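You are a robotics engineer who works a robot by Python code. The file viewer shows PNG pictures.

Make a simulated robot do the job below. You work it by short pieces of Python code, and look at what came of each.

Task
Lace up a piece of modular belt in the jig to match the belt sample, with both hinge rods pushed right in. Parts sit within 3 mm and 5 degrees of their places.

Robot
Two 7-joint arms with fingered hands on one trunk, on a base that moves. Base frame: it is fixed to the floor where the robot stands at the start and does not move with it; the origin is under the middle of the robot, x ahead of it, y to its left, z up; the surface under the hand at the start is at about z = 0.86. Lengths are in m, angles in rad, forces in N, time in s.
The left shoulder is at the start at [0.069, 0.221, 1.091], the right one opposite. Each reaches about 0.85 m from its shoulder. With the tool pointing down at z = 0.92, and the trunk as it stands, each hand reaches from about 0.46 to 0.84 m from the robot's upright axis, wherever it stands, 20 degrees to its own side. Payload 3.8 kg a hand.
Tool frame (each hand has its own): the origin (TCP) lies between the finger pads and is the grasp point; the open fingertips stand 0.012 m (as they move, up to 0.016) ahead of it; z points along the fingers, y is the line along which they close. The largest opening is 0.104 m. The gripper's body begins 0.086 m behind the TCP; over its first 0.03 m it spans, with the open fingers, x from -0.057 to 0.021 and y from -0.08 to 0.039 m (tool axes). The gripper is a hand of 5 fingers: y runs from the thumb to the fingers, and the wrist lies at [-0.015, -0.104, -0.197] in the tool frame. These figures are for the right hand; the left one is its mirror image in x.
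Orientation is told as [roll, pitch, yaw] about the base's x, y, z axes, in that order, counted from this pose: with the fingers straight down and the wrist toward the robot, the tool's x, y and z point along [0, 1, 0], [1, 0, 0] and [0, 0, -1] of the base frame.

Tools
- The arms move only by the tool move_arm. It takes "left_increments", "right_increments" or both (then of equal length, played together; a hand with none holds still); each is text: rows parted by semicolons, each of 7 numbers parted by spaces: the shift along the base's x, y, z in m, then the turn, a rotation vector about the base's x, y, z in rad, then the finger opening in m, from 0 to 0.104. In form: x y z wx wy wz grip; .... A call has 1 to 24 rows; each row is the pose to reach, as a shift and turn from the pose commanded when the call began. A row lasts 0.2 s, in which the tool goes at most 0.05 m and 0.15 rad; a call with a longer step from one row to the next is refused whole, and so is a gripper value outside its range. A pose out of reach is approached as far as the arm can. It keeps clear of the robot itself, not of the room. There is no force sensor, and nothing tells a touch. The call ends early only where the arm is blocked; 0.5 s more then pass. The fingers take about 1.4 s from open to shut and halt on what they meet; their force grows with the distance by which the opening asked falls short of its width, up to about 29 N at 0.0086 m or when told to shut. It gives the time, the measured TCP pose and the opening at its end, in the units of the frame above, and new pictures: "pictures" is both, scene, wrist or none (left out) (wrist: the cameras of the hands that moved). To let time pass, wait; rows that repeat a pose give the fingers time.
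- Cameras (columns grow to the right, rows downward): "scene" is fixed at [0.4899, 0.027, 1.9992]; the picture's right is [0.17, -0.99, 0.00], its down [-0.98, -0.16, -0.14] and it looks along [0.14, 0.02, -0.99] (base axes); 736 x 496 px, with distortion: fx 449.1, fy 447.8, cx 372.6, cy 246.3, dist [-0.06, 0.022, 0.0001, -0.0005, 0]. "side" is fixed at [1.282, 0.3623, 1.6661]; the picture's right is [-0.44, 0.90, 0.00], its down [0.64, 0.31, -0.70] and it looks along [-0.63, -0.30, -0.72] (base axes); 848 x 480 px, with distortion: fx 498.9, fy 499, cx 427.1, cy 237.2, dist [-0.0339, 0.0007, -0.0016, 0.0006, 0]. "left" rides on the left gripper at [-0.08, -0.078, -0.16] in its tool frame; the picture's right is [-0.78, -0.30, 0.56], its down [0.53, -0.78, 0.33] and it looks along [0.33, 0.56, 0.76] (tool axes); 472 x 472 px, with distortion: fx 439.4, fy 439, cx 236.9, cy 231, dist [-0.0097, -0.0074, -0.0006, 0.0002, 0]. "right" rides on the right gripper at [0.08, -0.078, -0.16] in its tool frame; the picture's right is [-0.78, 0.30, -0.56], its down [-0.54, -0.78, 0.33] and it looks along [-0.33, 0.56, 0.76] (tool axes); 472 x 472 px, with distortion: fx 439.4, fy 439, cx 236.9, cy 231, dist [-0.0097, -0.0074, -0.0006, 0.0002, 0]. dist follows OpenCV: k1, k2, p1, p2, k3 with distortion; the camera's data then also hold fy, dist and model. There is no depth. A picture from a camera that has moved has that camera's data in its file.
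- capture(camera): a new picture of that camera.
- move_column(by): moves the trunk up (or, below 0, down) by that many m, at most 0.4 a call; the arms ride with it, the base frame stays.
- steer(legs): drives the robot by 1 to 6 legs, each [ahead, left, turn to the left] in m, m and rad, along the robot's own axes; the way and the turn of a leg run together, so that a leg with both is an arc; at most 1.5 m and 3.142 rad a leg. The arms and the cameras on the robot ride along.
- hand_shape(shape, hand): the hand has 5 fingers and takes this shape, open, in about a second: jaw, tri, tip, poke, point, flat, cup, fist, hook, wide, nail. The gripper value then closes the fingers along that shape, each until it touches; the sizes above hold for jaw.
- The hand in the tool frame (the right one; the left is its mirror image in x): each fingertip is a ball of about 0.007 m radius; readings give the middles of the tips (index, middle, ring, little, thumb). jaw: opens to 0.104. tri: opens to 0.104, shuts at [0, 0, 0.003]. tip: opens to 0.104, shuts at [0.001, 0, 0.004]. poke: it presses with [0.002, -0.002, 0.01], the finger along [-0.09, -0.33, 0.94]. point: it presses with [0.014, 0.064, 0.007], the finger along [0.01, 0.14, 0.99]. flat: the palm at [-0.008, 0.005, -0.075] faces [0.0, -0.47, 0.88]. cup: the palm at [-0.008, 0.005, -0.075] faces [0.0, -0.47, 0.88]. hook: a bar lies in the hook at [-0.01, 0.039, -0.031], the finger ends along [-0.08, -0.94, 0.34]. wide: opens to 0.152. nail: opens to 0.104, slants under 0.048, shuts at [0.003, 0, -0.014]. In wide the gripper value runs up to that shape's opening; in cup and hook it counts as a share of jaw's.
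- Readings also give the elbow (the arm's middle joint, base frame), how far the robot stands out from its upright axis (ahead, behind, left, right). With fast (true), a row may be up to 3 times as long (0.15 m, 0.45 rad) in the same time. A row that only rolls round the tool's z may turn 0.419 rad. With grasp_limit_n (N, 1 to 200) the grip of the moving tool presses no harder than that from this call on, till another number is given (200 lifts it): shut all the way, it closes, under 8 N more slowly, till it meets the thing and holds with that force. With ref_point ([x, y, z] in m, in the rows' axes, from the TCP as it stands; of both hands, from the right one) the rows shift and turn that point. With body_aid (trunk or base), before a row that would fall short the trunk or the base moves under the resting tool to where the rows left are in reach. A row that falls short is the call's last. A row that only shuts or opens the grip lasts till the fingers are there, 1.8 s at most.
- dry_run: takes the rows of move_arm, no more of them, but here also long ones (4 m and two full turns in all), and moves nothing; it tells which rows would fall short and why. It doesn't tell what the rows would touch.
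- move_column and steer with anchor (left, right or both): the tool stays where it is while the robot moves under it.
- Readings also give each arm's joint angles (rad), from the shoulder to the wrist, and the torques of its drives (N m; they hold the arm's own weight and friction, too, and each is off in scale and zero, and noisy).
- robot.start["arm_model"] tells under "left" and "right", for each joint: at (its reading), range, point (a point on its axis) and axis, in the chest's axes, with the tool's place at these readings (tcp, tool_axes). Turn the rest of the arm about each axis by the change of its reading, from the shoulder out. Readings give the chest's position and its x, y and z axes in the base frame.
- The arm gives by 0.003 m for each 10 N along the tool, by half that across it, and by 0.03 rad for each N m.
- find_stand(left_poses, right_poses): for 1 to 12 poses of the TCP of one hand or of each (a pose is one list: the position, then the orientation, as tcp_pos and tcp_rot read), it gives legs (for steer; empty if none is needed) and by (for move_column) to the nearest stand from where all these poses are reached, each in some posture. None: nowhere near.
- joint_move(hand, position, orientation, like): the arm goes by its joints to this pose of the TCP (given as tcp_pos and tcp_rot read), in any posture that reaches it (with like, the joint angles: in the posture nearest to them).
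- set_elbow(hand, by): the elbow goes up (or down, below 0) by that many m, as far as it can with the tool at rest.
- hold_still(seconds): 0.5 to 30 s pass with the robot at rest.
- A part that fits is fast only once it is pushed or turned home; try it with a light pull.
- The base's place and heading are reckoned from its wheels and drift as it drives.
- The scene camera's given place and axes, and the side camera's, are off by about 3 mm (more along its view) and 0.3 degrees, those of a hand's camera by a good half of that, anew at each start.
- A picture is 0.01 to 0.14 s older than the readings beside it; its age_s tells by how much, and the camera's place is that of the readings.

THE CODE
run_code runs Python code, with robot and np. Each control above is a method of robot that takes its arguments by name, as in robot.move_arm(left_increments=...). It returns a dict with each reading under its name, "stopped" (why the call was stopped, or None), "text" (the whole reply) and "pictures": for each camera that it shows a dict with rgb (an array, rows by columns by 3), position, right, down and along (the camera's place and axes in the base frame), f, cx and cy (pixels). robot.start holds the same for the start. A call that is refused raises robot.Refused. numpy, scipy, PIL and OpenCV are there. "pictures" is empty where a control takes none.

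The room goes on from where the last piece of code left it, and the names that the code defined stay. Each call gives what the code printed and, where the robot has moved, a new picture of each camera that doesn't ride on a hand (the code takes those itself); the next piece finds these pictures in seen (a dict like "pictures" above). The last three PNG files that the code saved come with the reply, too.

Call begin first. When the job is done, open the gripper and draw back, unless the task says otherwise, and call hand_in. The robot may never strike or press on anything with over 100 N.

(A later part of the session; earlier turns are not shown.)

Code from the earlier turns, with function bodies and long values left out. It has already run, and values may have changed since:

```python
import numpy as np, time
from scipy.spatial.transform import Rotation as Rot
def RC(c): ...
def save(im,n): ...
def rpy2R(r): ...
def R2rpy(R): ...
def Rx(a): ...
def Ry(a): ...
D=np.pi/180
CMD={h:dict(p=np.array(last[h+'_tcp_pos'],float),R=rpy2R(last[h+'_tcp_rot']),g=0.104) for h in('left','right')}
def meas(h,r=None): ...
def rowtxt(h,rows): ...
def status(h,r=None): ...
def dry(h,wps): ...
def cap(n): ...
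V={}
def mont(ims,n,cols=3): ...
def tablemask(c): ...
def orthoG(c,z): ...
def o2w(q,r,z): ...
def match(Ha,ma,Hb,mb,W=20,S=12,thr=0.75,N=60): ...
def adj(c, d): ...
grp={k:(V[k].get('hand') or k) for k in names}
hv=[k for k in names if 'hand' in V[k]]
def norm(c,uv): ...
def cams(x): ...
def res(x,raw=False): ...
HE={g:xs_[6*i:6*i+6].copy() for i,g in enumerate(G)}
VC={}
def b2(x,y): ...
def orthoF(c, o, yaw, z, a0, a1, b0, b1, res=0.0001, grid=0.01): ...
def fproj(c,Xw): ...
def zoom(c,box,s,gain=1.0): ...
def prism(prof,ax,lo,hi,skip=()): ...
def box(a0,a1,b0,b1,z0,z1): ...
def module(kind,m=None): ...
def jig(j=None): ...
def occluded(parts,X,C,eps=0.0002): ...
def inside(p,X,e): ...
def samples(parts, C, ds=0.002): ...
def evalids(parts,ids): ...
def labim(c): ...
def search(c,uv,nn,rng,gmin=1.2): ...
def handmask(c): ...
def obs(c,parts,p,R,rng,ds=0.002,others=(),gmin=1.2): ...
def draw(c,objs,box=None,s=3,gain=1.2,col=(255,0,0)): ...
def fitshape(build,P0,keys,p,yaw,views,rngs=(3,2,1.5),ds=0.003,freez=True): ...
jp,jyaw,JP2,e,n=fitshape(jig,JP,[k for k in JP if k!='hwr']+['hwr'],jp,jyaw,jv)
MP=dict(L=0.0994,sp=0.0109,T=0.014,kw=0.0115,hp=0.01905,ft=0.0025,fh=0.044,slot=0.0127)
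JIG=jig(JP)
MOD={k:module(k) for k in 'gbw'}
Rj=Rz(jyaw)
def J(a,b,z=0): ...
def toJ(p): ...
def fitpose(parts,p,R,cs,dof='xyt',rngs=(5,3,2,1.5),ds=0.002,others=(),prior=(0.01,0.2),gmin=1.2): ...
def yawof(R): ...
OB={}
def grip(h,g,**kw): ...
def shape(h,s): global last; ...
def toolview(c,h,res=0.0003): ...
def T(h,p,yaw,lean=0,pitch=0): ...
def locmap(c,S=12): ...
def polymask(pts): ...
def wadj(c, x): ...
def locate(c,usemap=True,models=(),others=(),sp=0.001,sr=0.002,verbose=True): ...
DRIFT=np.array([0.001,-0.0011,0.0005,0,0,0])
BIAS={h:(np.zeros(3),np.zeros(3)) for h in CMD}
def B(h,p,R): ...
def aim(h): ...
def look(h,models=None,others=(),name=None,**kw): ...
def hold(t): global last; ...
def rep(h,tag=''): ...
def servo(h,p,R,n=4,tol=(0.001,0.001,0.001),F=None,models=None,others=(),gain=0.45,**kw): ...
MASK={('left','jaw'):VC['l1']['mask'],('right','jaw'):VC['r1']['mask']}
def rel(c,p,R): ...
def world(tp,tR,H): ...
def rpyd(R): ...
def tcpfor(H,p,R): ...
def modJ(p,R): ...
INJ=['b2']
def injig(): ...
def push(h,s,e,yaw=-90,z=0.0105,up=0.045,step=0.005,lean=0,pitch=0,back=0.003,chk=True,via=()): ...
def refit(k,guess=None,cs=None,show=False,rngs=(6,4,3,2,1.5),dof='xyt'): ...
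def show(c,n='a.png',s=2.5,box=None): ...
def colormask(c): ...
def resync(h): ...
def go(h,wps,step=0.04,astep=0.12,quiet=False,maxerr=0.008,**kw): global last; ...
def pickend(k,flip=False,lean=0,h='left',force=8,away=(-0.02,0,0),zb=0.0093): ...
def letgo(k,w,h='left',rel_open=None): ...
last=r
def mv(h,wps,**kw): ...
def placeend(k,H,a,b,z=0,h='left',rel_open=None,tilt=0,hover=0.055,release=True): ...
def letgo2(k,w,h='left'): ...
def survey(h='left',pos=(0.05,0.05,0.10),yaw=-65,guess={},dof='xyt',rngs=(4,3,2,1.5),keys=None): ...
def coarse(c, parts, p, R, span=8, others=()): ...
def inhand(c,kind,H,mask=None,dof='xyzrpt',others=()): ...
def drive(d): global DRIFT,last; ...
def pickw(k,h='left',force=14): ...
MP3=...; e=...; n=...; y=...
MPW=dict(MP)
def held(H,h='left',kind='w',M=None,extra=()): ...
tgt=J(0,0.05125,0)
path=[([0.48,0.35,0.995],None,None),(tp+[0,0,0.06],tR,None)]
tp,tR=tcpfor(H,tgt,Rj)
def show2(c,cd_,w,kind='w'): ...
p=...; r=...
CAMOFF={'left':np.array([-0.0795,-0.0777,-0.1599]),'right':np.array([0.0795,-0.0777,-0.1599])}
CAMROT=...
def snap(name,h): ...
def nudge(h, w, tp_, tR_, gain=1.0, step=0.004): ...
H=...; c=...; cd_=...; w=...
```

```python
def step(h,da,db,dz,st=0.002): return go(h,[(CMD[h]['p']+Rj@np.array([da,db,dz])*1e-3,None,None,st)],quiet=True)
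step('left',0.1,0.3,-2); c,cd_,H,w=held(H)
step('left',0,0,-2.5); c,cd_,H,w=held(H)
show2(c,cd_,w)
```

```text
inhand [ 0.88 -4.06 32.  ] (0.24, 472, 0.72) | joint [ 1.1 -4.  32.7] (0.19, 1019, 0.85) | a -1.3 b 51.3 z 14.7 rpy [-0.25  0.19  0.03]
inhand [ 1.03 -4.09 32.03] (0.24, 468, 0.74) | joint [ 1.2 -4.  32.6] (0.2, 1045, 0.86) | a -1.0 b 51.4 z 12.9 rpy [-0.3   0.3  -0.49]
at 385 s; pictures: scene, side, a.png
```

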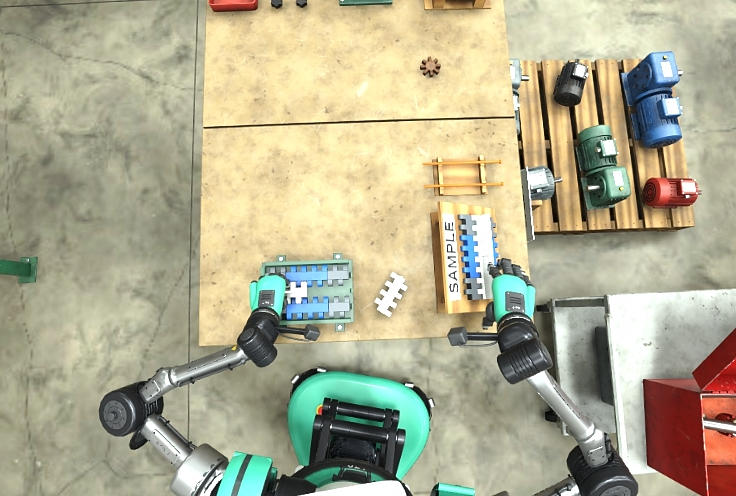

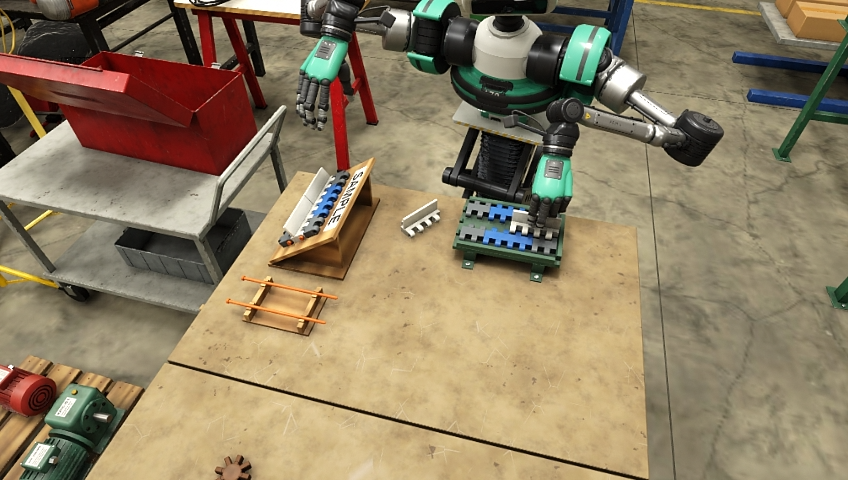

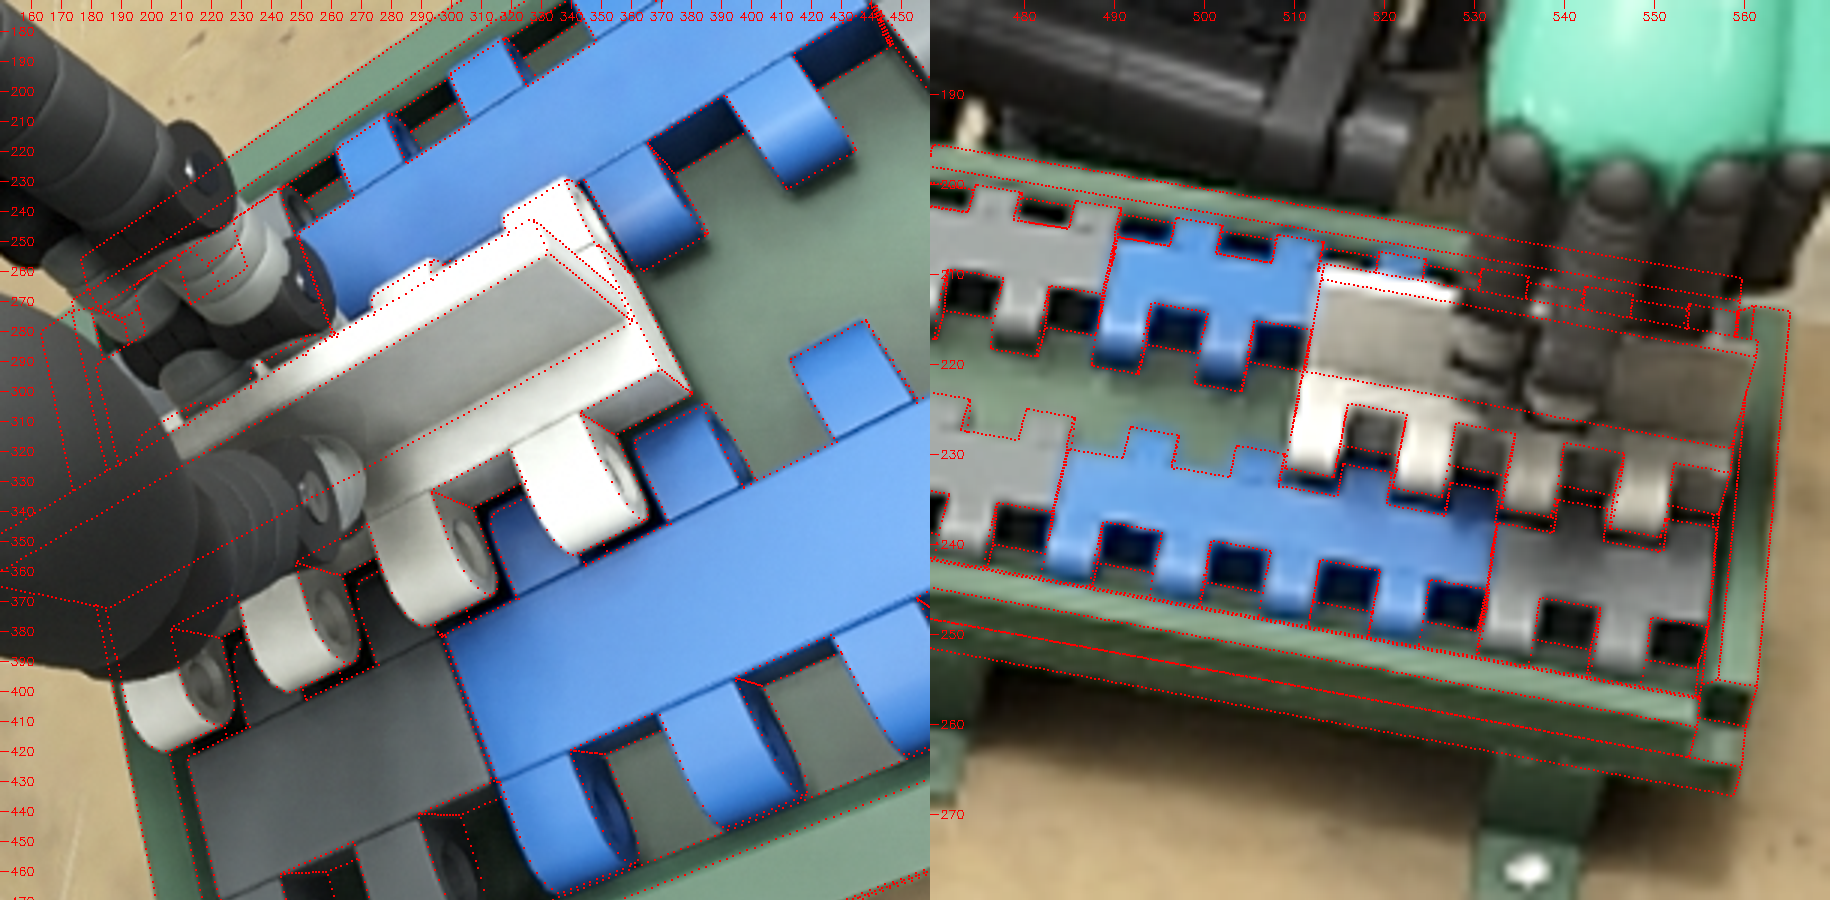

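```python
step('left',0.8,0,-3.5); c,cd_,H,w=held(H)
for i in range(3):
    q=toJ(w[0])*1000
    if q[2]<0.6: break
    if i==0 and q[2]>11.5: break
    step('left',-0.7*q[0],0.5*(51.3-q[1]),-min(4.5,q[2]+0.3)); c,cd_,H,w=held(H)
show2(c,cd_,w)
```

```text
inhand [ 0.97 -4.14 31.89] (0.25, 455, 0.71) | joint [ 1.1 -4.  32.5] (0.2, 1004, 0.87) | a -0.4 b 51.2 z 9.0 rpy [-0.42  0.32 -0.58]
inhand [ 1.14 -4.11 32.17] (0.22, 409, 0.71) | joint [ 1.3 -4.1 32.7] (0.18, 873, 0.88) | a 0.6 b 51.4 z 3.3 rpy [-0.06  0.68 -0.17]
inhand [ 1.16 -3.49 31.87] (0.24, 364, 0.71) | joint [ 1.4 -3.5 32.6] (0.2, 851, 0.87) | a 0.8 b 51.4 z 0.4 rpy [ 0.37 -0.36 -0.08]
at 387 s; pictures: scene, side, a.png
```

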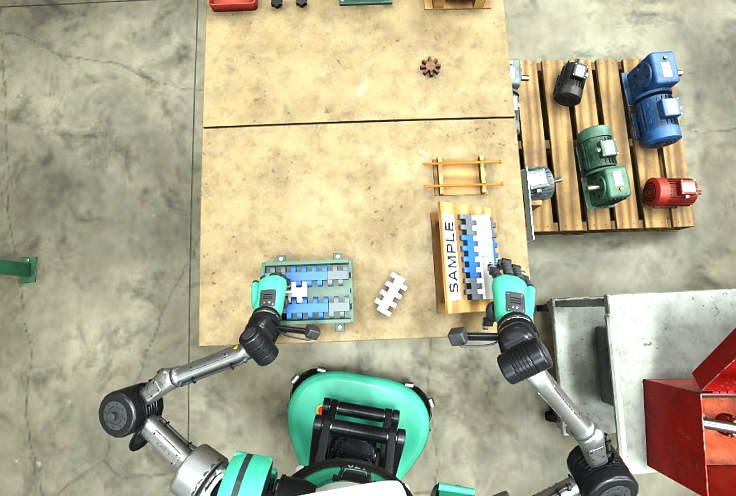

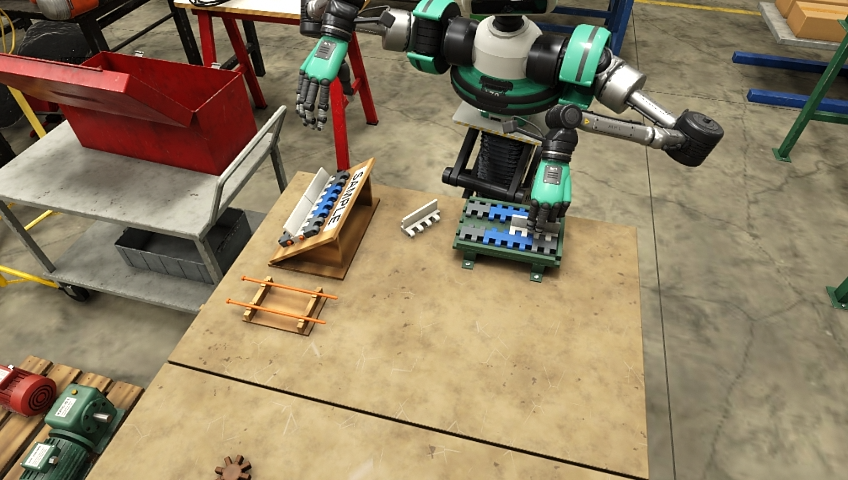

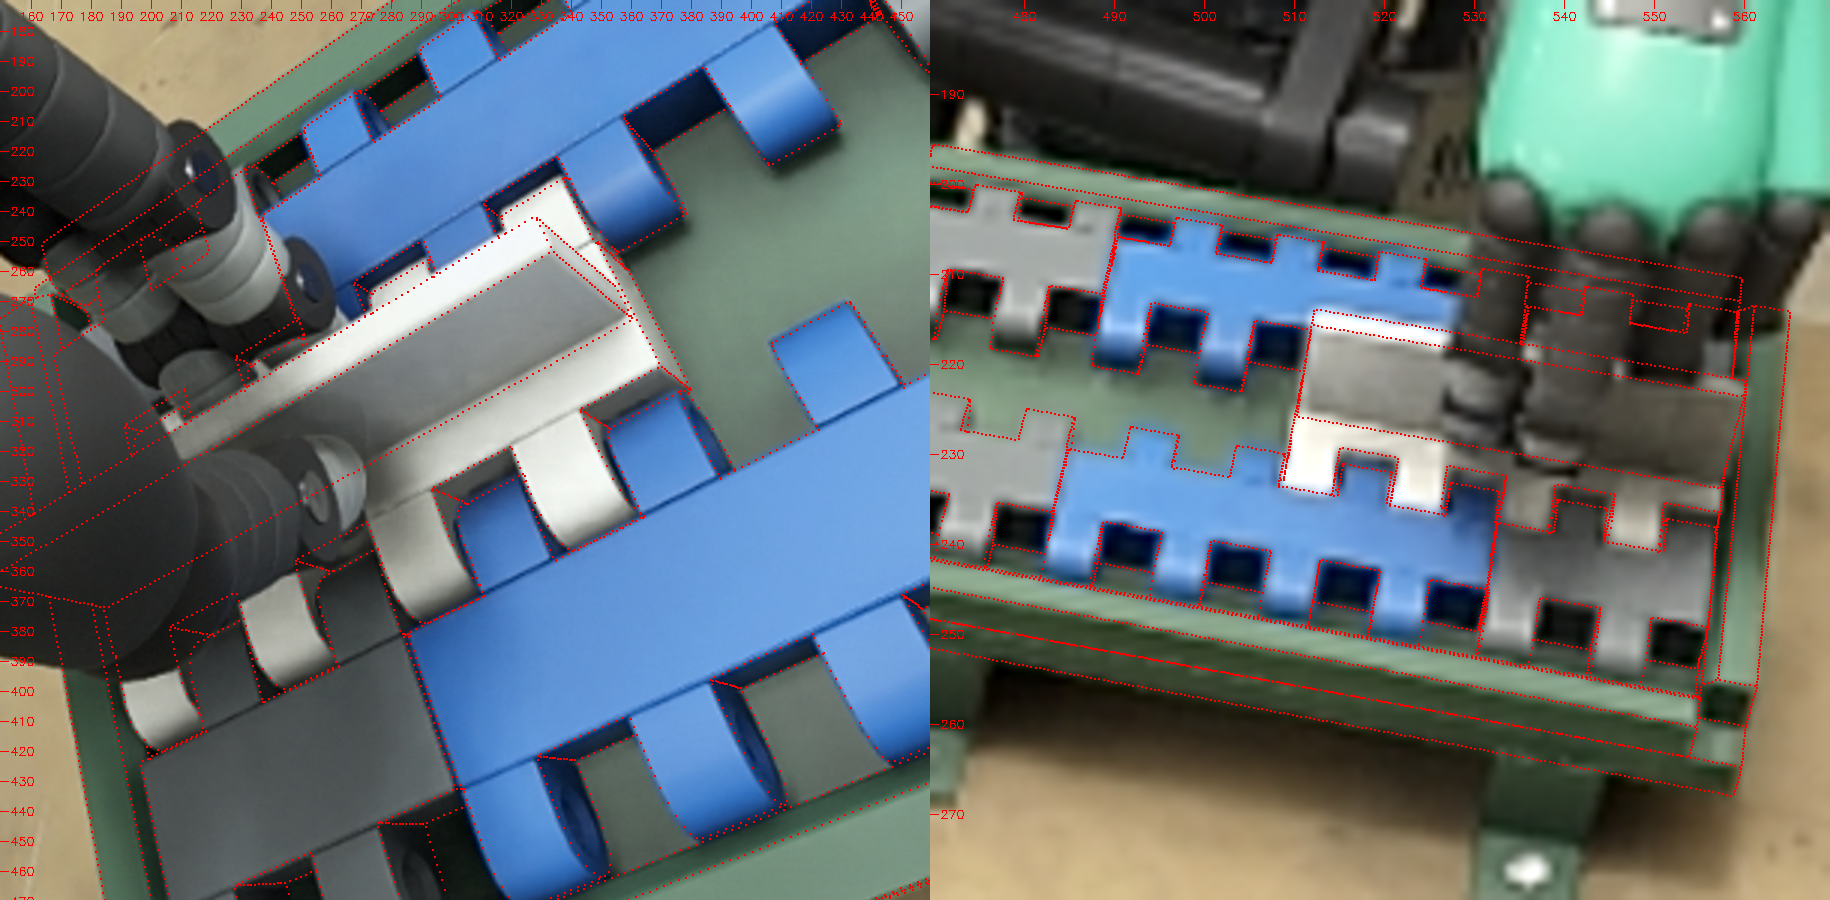

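```python
step('left',-0.5,0,-0.3)
go('left',[(None,None,0.010),(None,None,0.022)],quiet=True)
step('left',0,0,30,0.008); step('left',0,0,35,0.02)
OB['w2']=(J(0.0003,0.0514,0),Rj); INJ.append('w2')
BIAS['left']=(CMD['left']['p']-look('left',others=injig())['tp'],BIAS['left'][1]); print(BIAS['left'])
c=survey(pos=(0.035,0.04,0.11),yaw=-80)
p,R=OB['w1']
mv('left',[(p+[0,0.01,0.13],rpy2R([0,0,yawof(R)-np.pi]),None)]); print(last['left_elbow'])
```

```text
(array([0.0018, 0.0012, 0.0004]), array([ 0.0003, -0.0022,  0.0022]))
b2 a 38.7 b 0.9 z 0.0 rpy [0. 0. 0.] (0.16, 757, 0.85)
g1 a 38.7 b 76.7 z 0.0 rpy [0.   0.   0.28] (0.22, 468, 0.8)
g2 a -38.9 b 76.4 z 0.0 rpy [ 0.    0.   -0.06] (0.3, 186, 0.74)
g4 a 38.7 b -75.0 z 0.0 rpy [0.   0.   0.12] (0.21, 467, 0.82)
b1 a -38.6 b 0.2 z 0.0 rpy [0.   0.   0.13] (0.2, 678, 0.83)
g3 a -38.3 b -76.0 z 0.0 rpy [0.   0.   0.48] (0.21, 523, 0.85)
w2 a -0.1 b 51.3 z 0.0 rpy [ 0.    0.   -0.56] (0.24, 1082, 0.86)
left p [ 0.5391 -0.0063  0.9895] rpy° [  -0.1   -0.2 -112.1] err mm [-2.2 -0.   0.1] ° [-0.16  0.24 -0.14] open 0.0209 q [1.581, 0.283, -0.925, 1.251, 1.752, -1.717, -0.962] t 396.6
[0.3663, 0.28, 1.0479]
at 397 s; pictures: scene, side, a.png
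```

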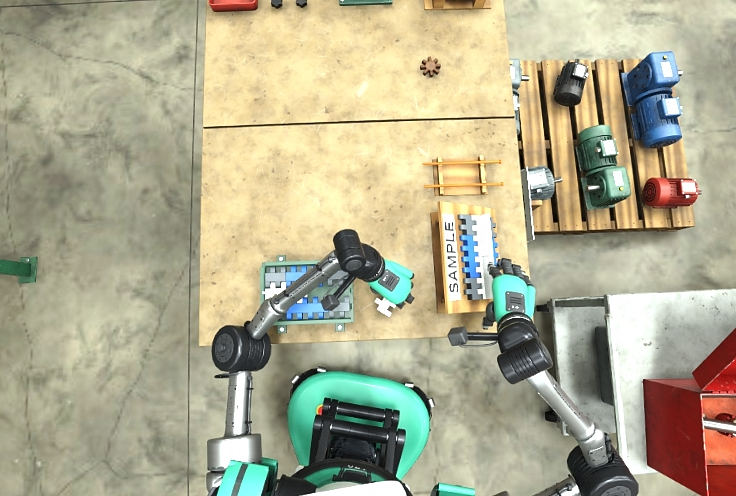

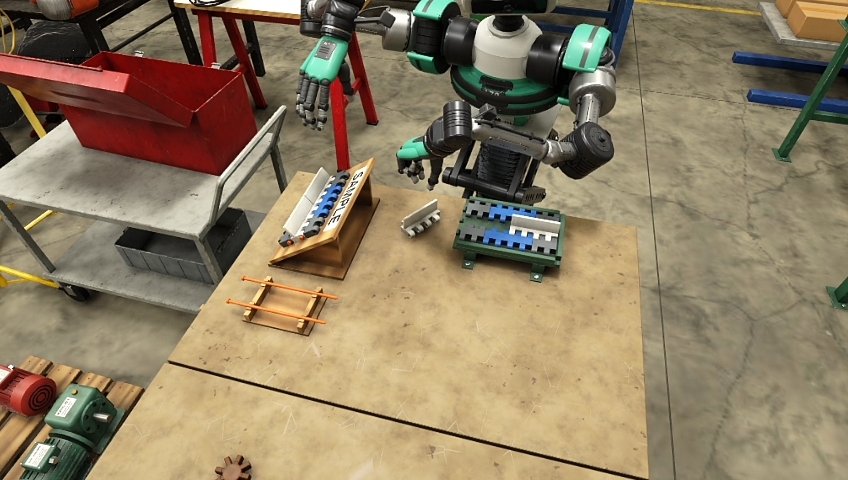

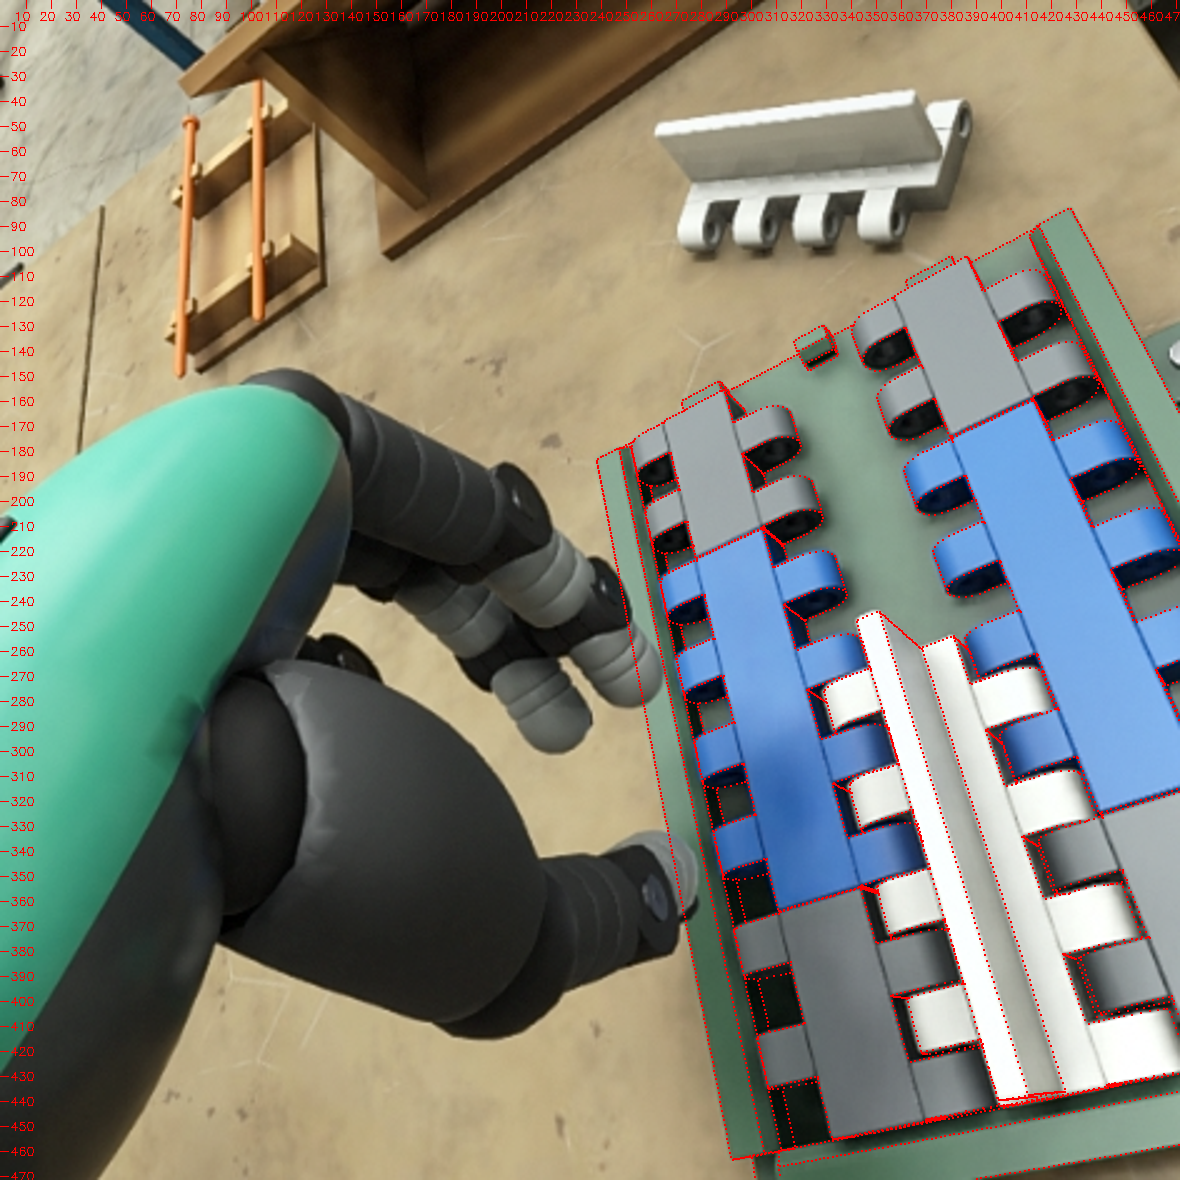

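```python
r=robot.set_elbow(hand='left',by=0.06); last=r; print(r['stopped'],r['left_elbow'])
H=pickw('w1')
```

```text
None [0.363, 0.3074, 1.1056]
 servo left err mm [-0.13  0.   -3.61] ° [-0.1  -0.26  0.2 ] corr [-0.3 -0.3 -0. ]
 servo left err mm [-0.89 -0.73 -0.4 ] ° [-0.09 -0.26  0.08] corr [-0.2  0.2 -0. ]
 servo left err mm [-0.58 -0.4   0.29] ° [0.12 0.11 0.02] corr [ 0.1 -0.5  0.1]
left p [ 0.5386 -0.0177  0.894 ] rpy° [   0.2    0.2 -112.1] err mm [-2.7 -1.4 -0.6] ° [-0.04 -0.07 -0.05] open 0.0048 q [1.695, 0.403, -1.422, 1.299, 2.03, -1.347, -1.112] t 403.8
elbow [0.3619, 0.3089, 1.0681] [[-0.0079, 0.0085, 0.0044], [0.0091, 0.0084, 0.0024], [0.0257, -0.0067, -0.0576], [0.0365, -0.0072, -0.0648], [0.0, -0.0079, 0.0018]]
inhand [ 0.74 -1.68 32.72] (0.22, 422, 0.76) [1.4 2.  1.2] [-0.4   1.3   0.75]
inhand [ 0.79 -1.84 32.99] (0.22, 444, 0.78) [-0.36  1.6   1.14]
at 405 s; pictures: scene, side, a.png
```

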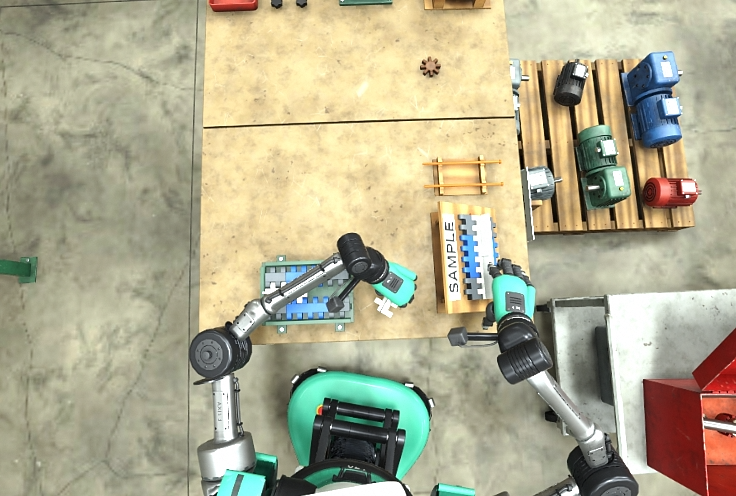

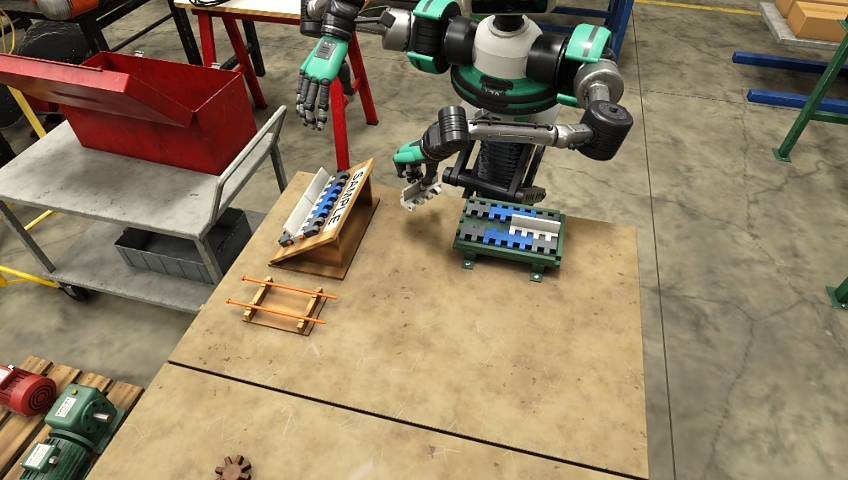

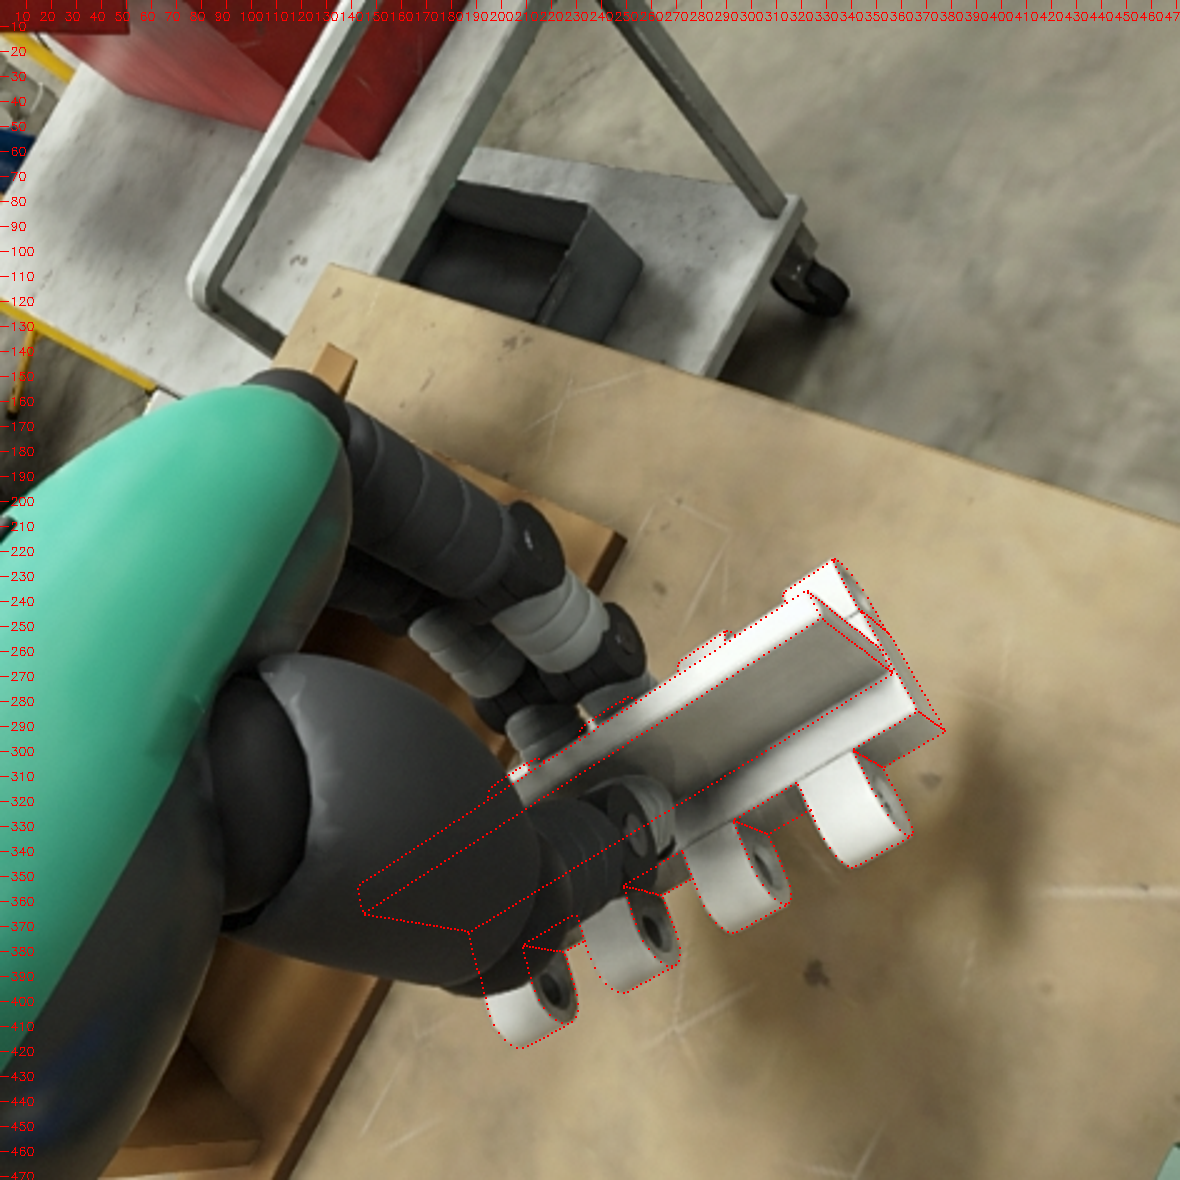

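```python
tgt=J(0,-0.05025,0); tp,tR=tcpfor(H,tgt,Rj)
path=[([0.56,0.03,1.0],rpy2R([0,0,-60*D]),None),(tp+Rj@[0,-0.02,0.065],tR,None)]
print(dry('left',path+[(tp,tR,None)]).split('\n')[0])
mv('left',path)
mv('left',[(tp+Rj@[0,-0.005,0.05],tR,None,0.012)],quiet=True)
c,cd_,H,w=held(H)
nudge('left',w,J(0,-0.054,0.024),Rj,step=0.008); c,cd_,H,w=held(H)
nudge('left',w,J(0,-0.0508,0.018),Rj,step=0.003); c,cd_,H,w=held(H)
def show2(c,cd_,w,kind='w'):
    o=[(JIG,jp,Rj)]+injig()+[(MOD[kind],)+w]
    save(np.hstack([draw(c,o,(150,170,460,472),s=3)[:900],draw(cd_,o,(440,170,540,270),s=9)]),'a.png')
show2(c,cd_,w)
```

```text
every row is in reach
left p [0.5251 0.1167 0.9978] rpy° [ 0.7 -1.9 10.9] err mm [-1.6  1.3 -1. ] ° [-0.05 -0.08  0.13] open 0.0047 q [2.182, 0.808, -1.667, 2.084, 1.229, -1.539, 1.454] t 409.8
inhand [ 0.73 -2.18 33.08] (0.25, 455, 0.72) | joint [ 0.9 -2.1 34. ] (0.25, 1081, 0.81) | a -0.8 b -52.6 z 50.2 rpy [-0.27  0.91 -1.02]
inhand [ 0.73 -2.18 33.1 ] (0.25, 466, 0.72) | joint [ 0.8 -2.2 33.5] (0.2, 1110, 0.87) | a 1.9 b -54.5 z 23.8 rpy [-0.24 -0.48  0.06]
inhand [ 0.7  -2.18 33.05] (0.24, 463, 0.76) | joint [ 0.9 -2.1 33.8] (0.26, 1109, 0.81) | a -1.0 b -50.7 z 17.1 rpy [0.34 0.22 0.08]
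at 413 s; pictures: scene, side, a.png
```

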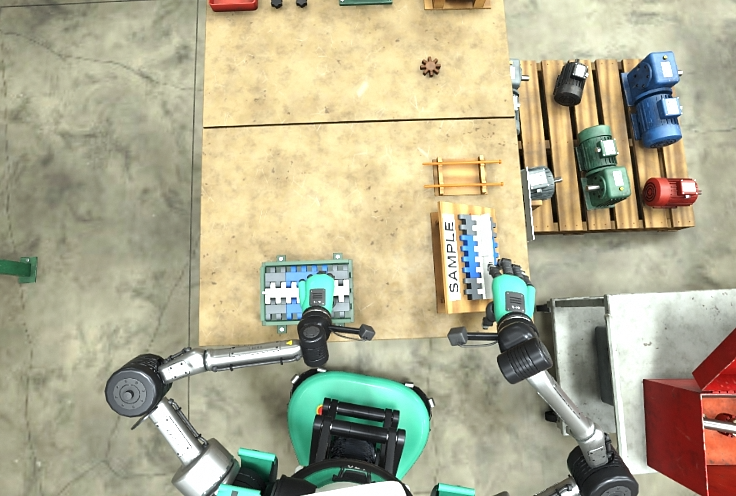

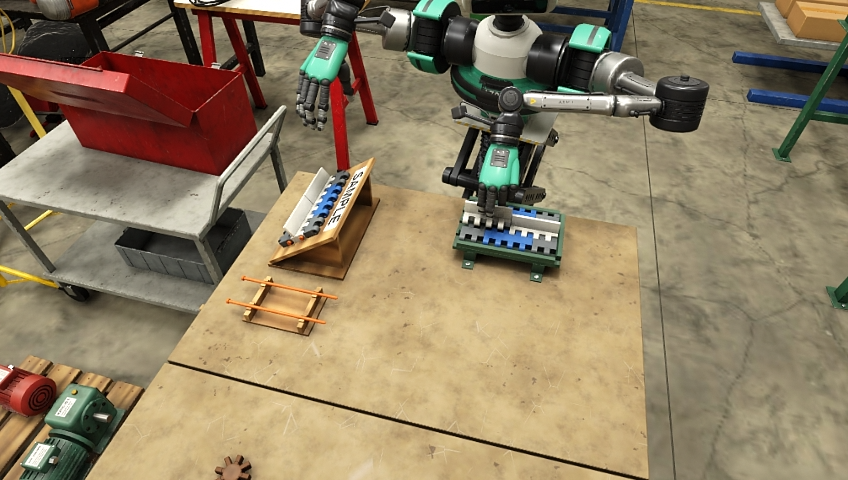

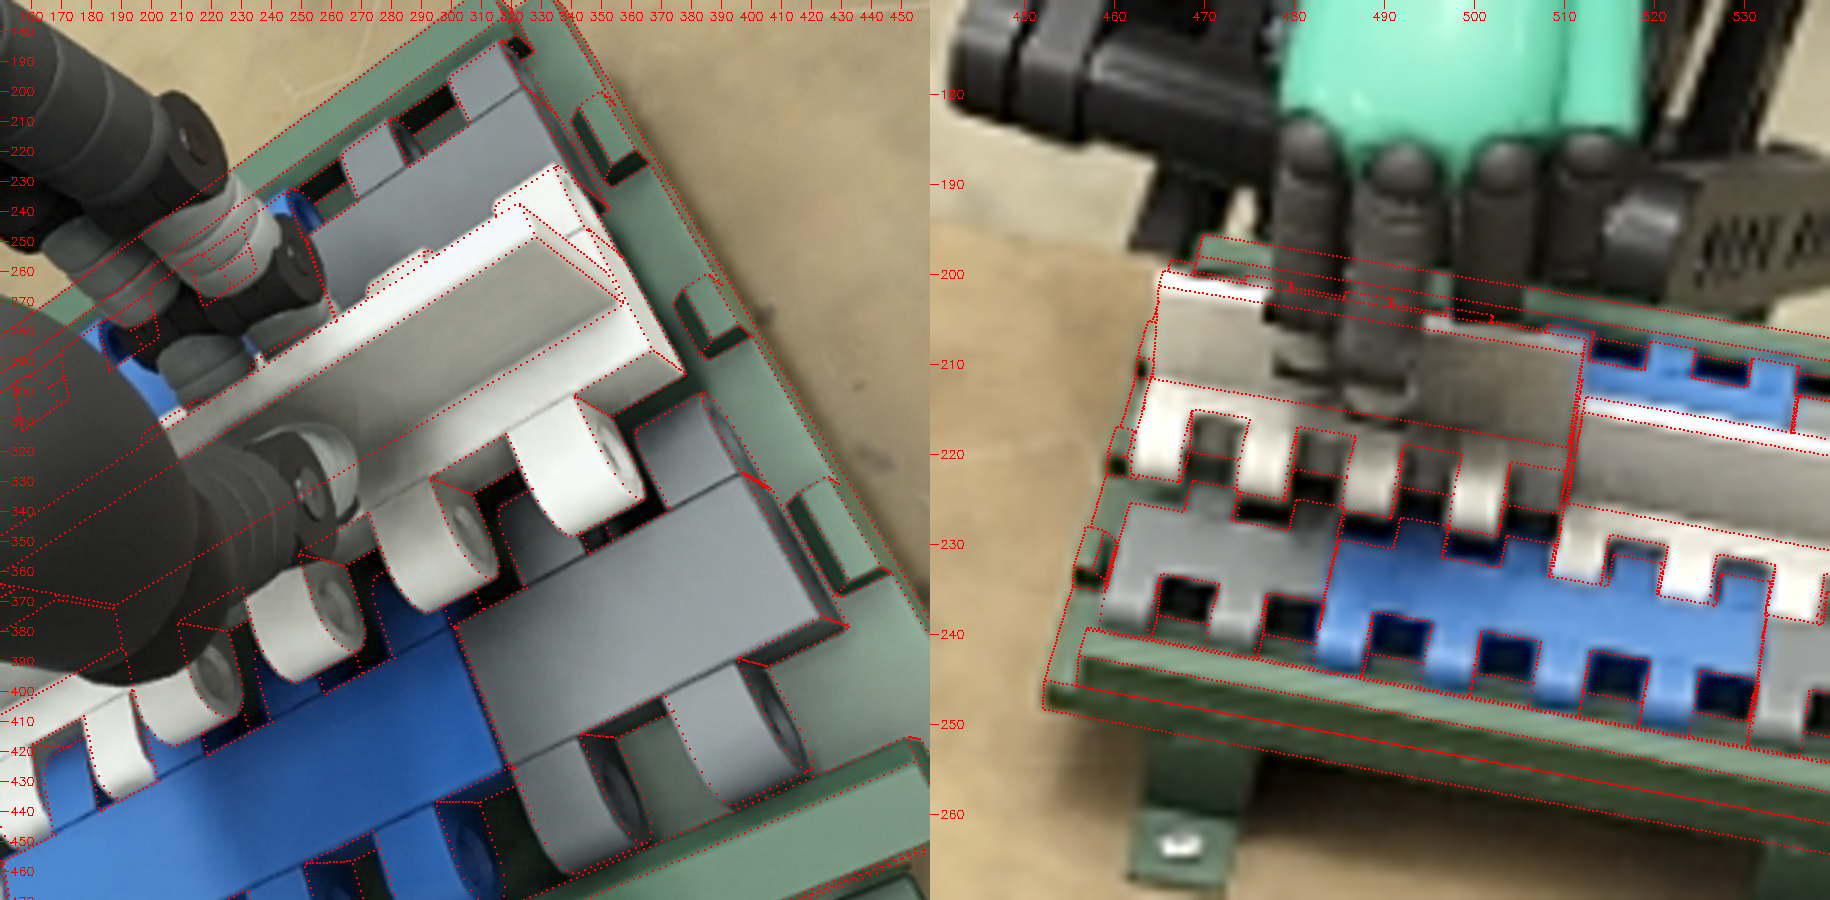

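```python
step('left',0.7,0.4,-1.5); c,cd_,H,w=held(H)
q=toJ(w[0])*1000
step('left',-0.6*q[0],0.7*(-50.25-q[1]),-3); c,cd_,H,w=held(H)
show2(c,cd_,w)
```

```text
inhand [ 0.67 -2.16 33.08] (0.24, 464, 0.76) | joint [ 0.8 -2.1 33.7] (0.24, 1104, 0.8) | a 0.1 b -49.8 z 15.7 rpy [0.11 0.03 0.02]
inhand [ 0.72 -2.16 33.07] (0.25, 467, 0.75) | joint [ 0.8 -2.1 33.6] (0.26, 1100, 0.77) | a -0.2 b -50.5 z 13.0 rpy [0.29 0.03 0.07]
at 414 s; pictures: scene, side, a.png
```

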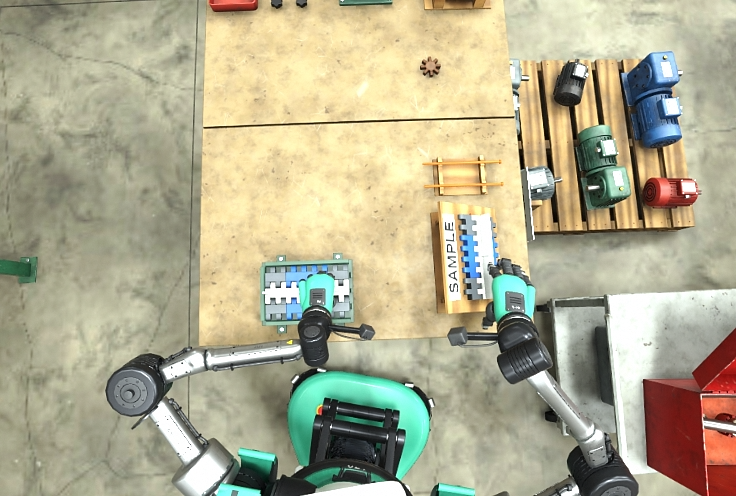

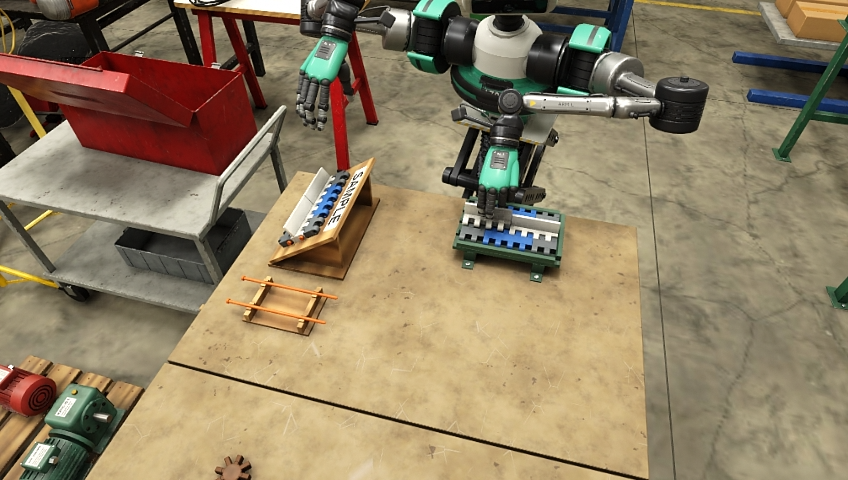

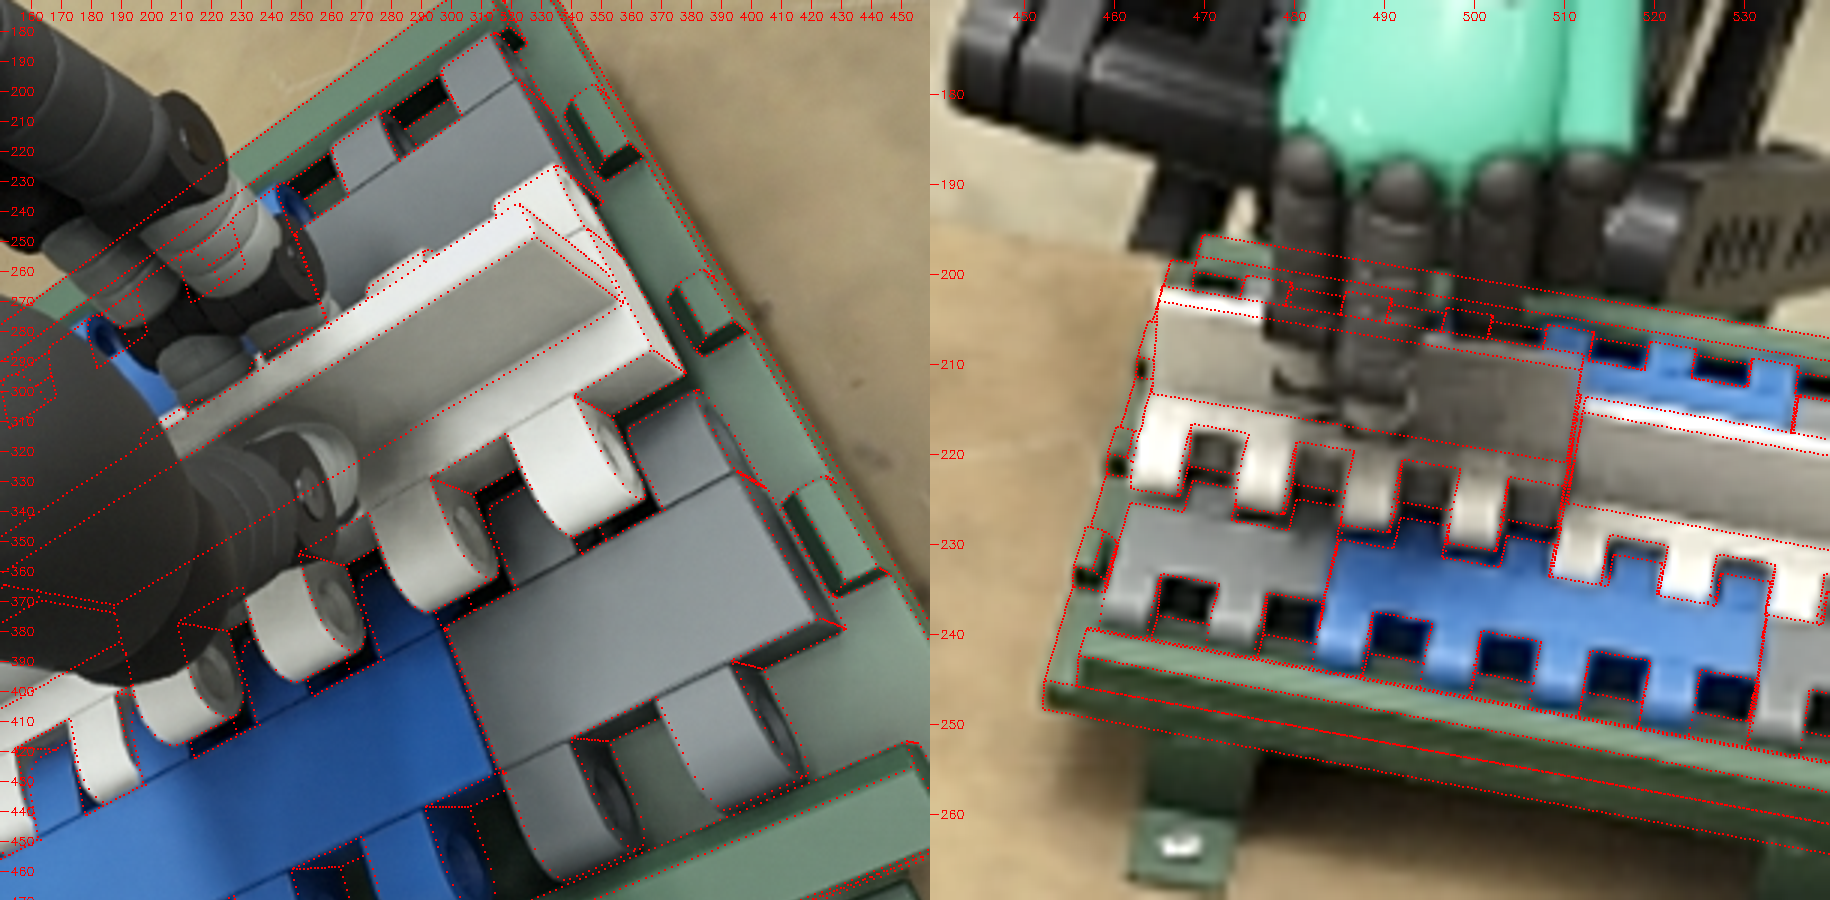

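```python
step('left',0.1,0,-3); c,cd_,H,w=held(H)
for i in range(4):
    q=toJ(w[0])*1000
    if q[2]<0.6 or (i==0 and q[2]>11.8): break
    step('left',-0.5*q[0],0.3*(-50.3-q[1]),-min(4,q[2]+0.3)); c,cd_,H,w=held(H)
    if toJ(w[0])[2]*1000>q[2]-1 and q[2]>2: print('not descending'); break
show2(c,cd_,w)
```

```text
inhand [ 0.64 -2.23 33.05] (0.25, 450, 0.75) | joint [ 0.7 -2.1 33.6] (0.26, 1097, 0.76) | a 0.1 b -50.7 z 10.2 rpy [ 0.44  0.12 -0.19]
inhand [ 0.79 -1.97 33.08] (0.25, 409, 0.71) | joint [ 0.9 -1.9 33.5] (0.29, 1003, 0.77) | a -0.4 b -50.7 z 6.2 rpy [ 0.72 -0.1  -0.09]
inhand [ 1.22 -1.59 33.34] (0.28, 356, 0.68) | joint [ 1.4 -1.2 34.1] (0.39, 895, 0.63) | a 0.2 b -50.0 z 1.8 rpy [ 1.35 -0.09 -0.75]
inhand [ 0.77 -1.23 33.31] (0.31, 355, 0.73) | joint [ 0.7 -1.2 33.5] (0.29, 911, 0.75) | a 0.7 b -51.1 z 0.5 rpy [ 0.38 -0.77 -0.66]
at 417 s; pictures: scene, side, a.png
```

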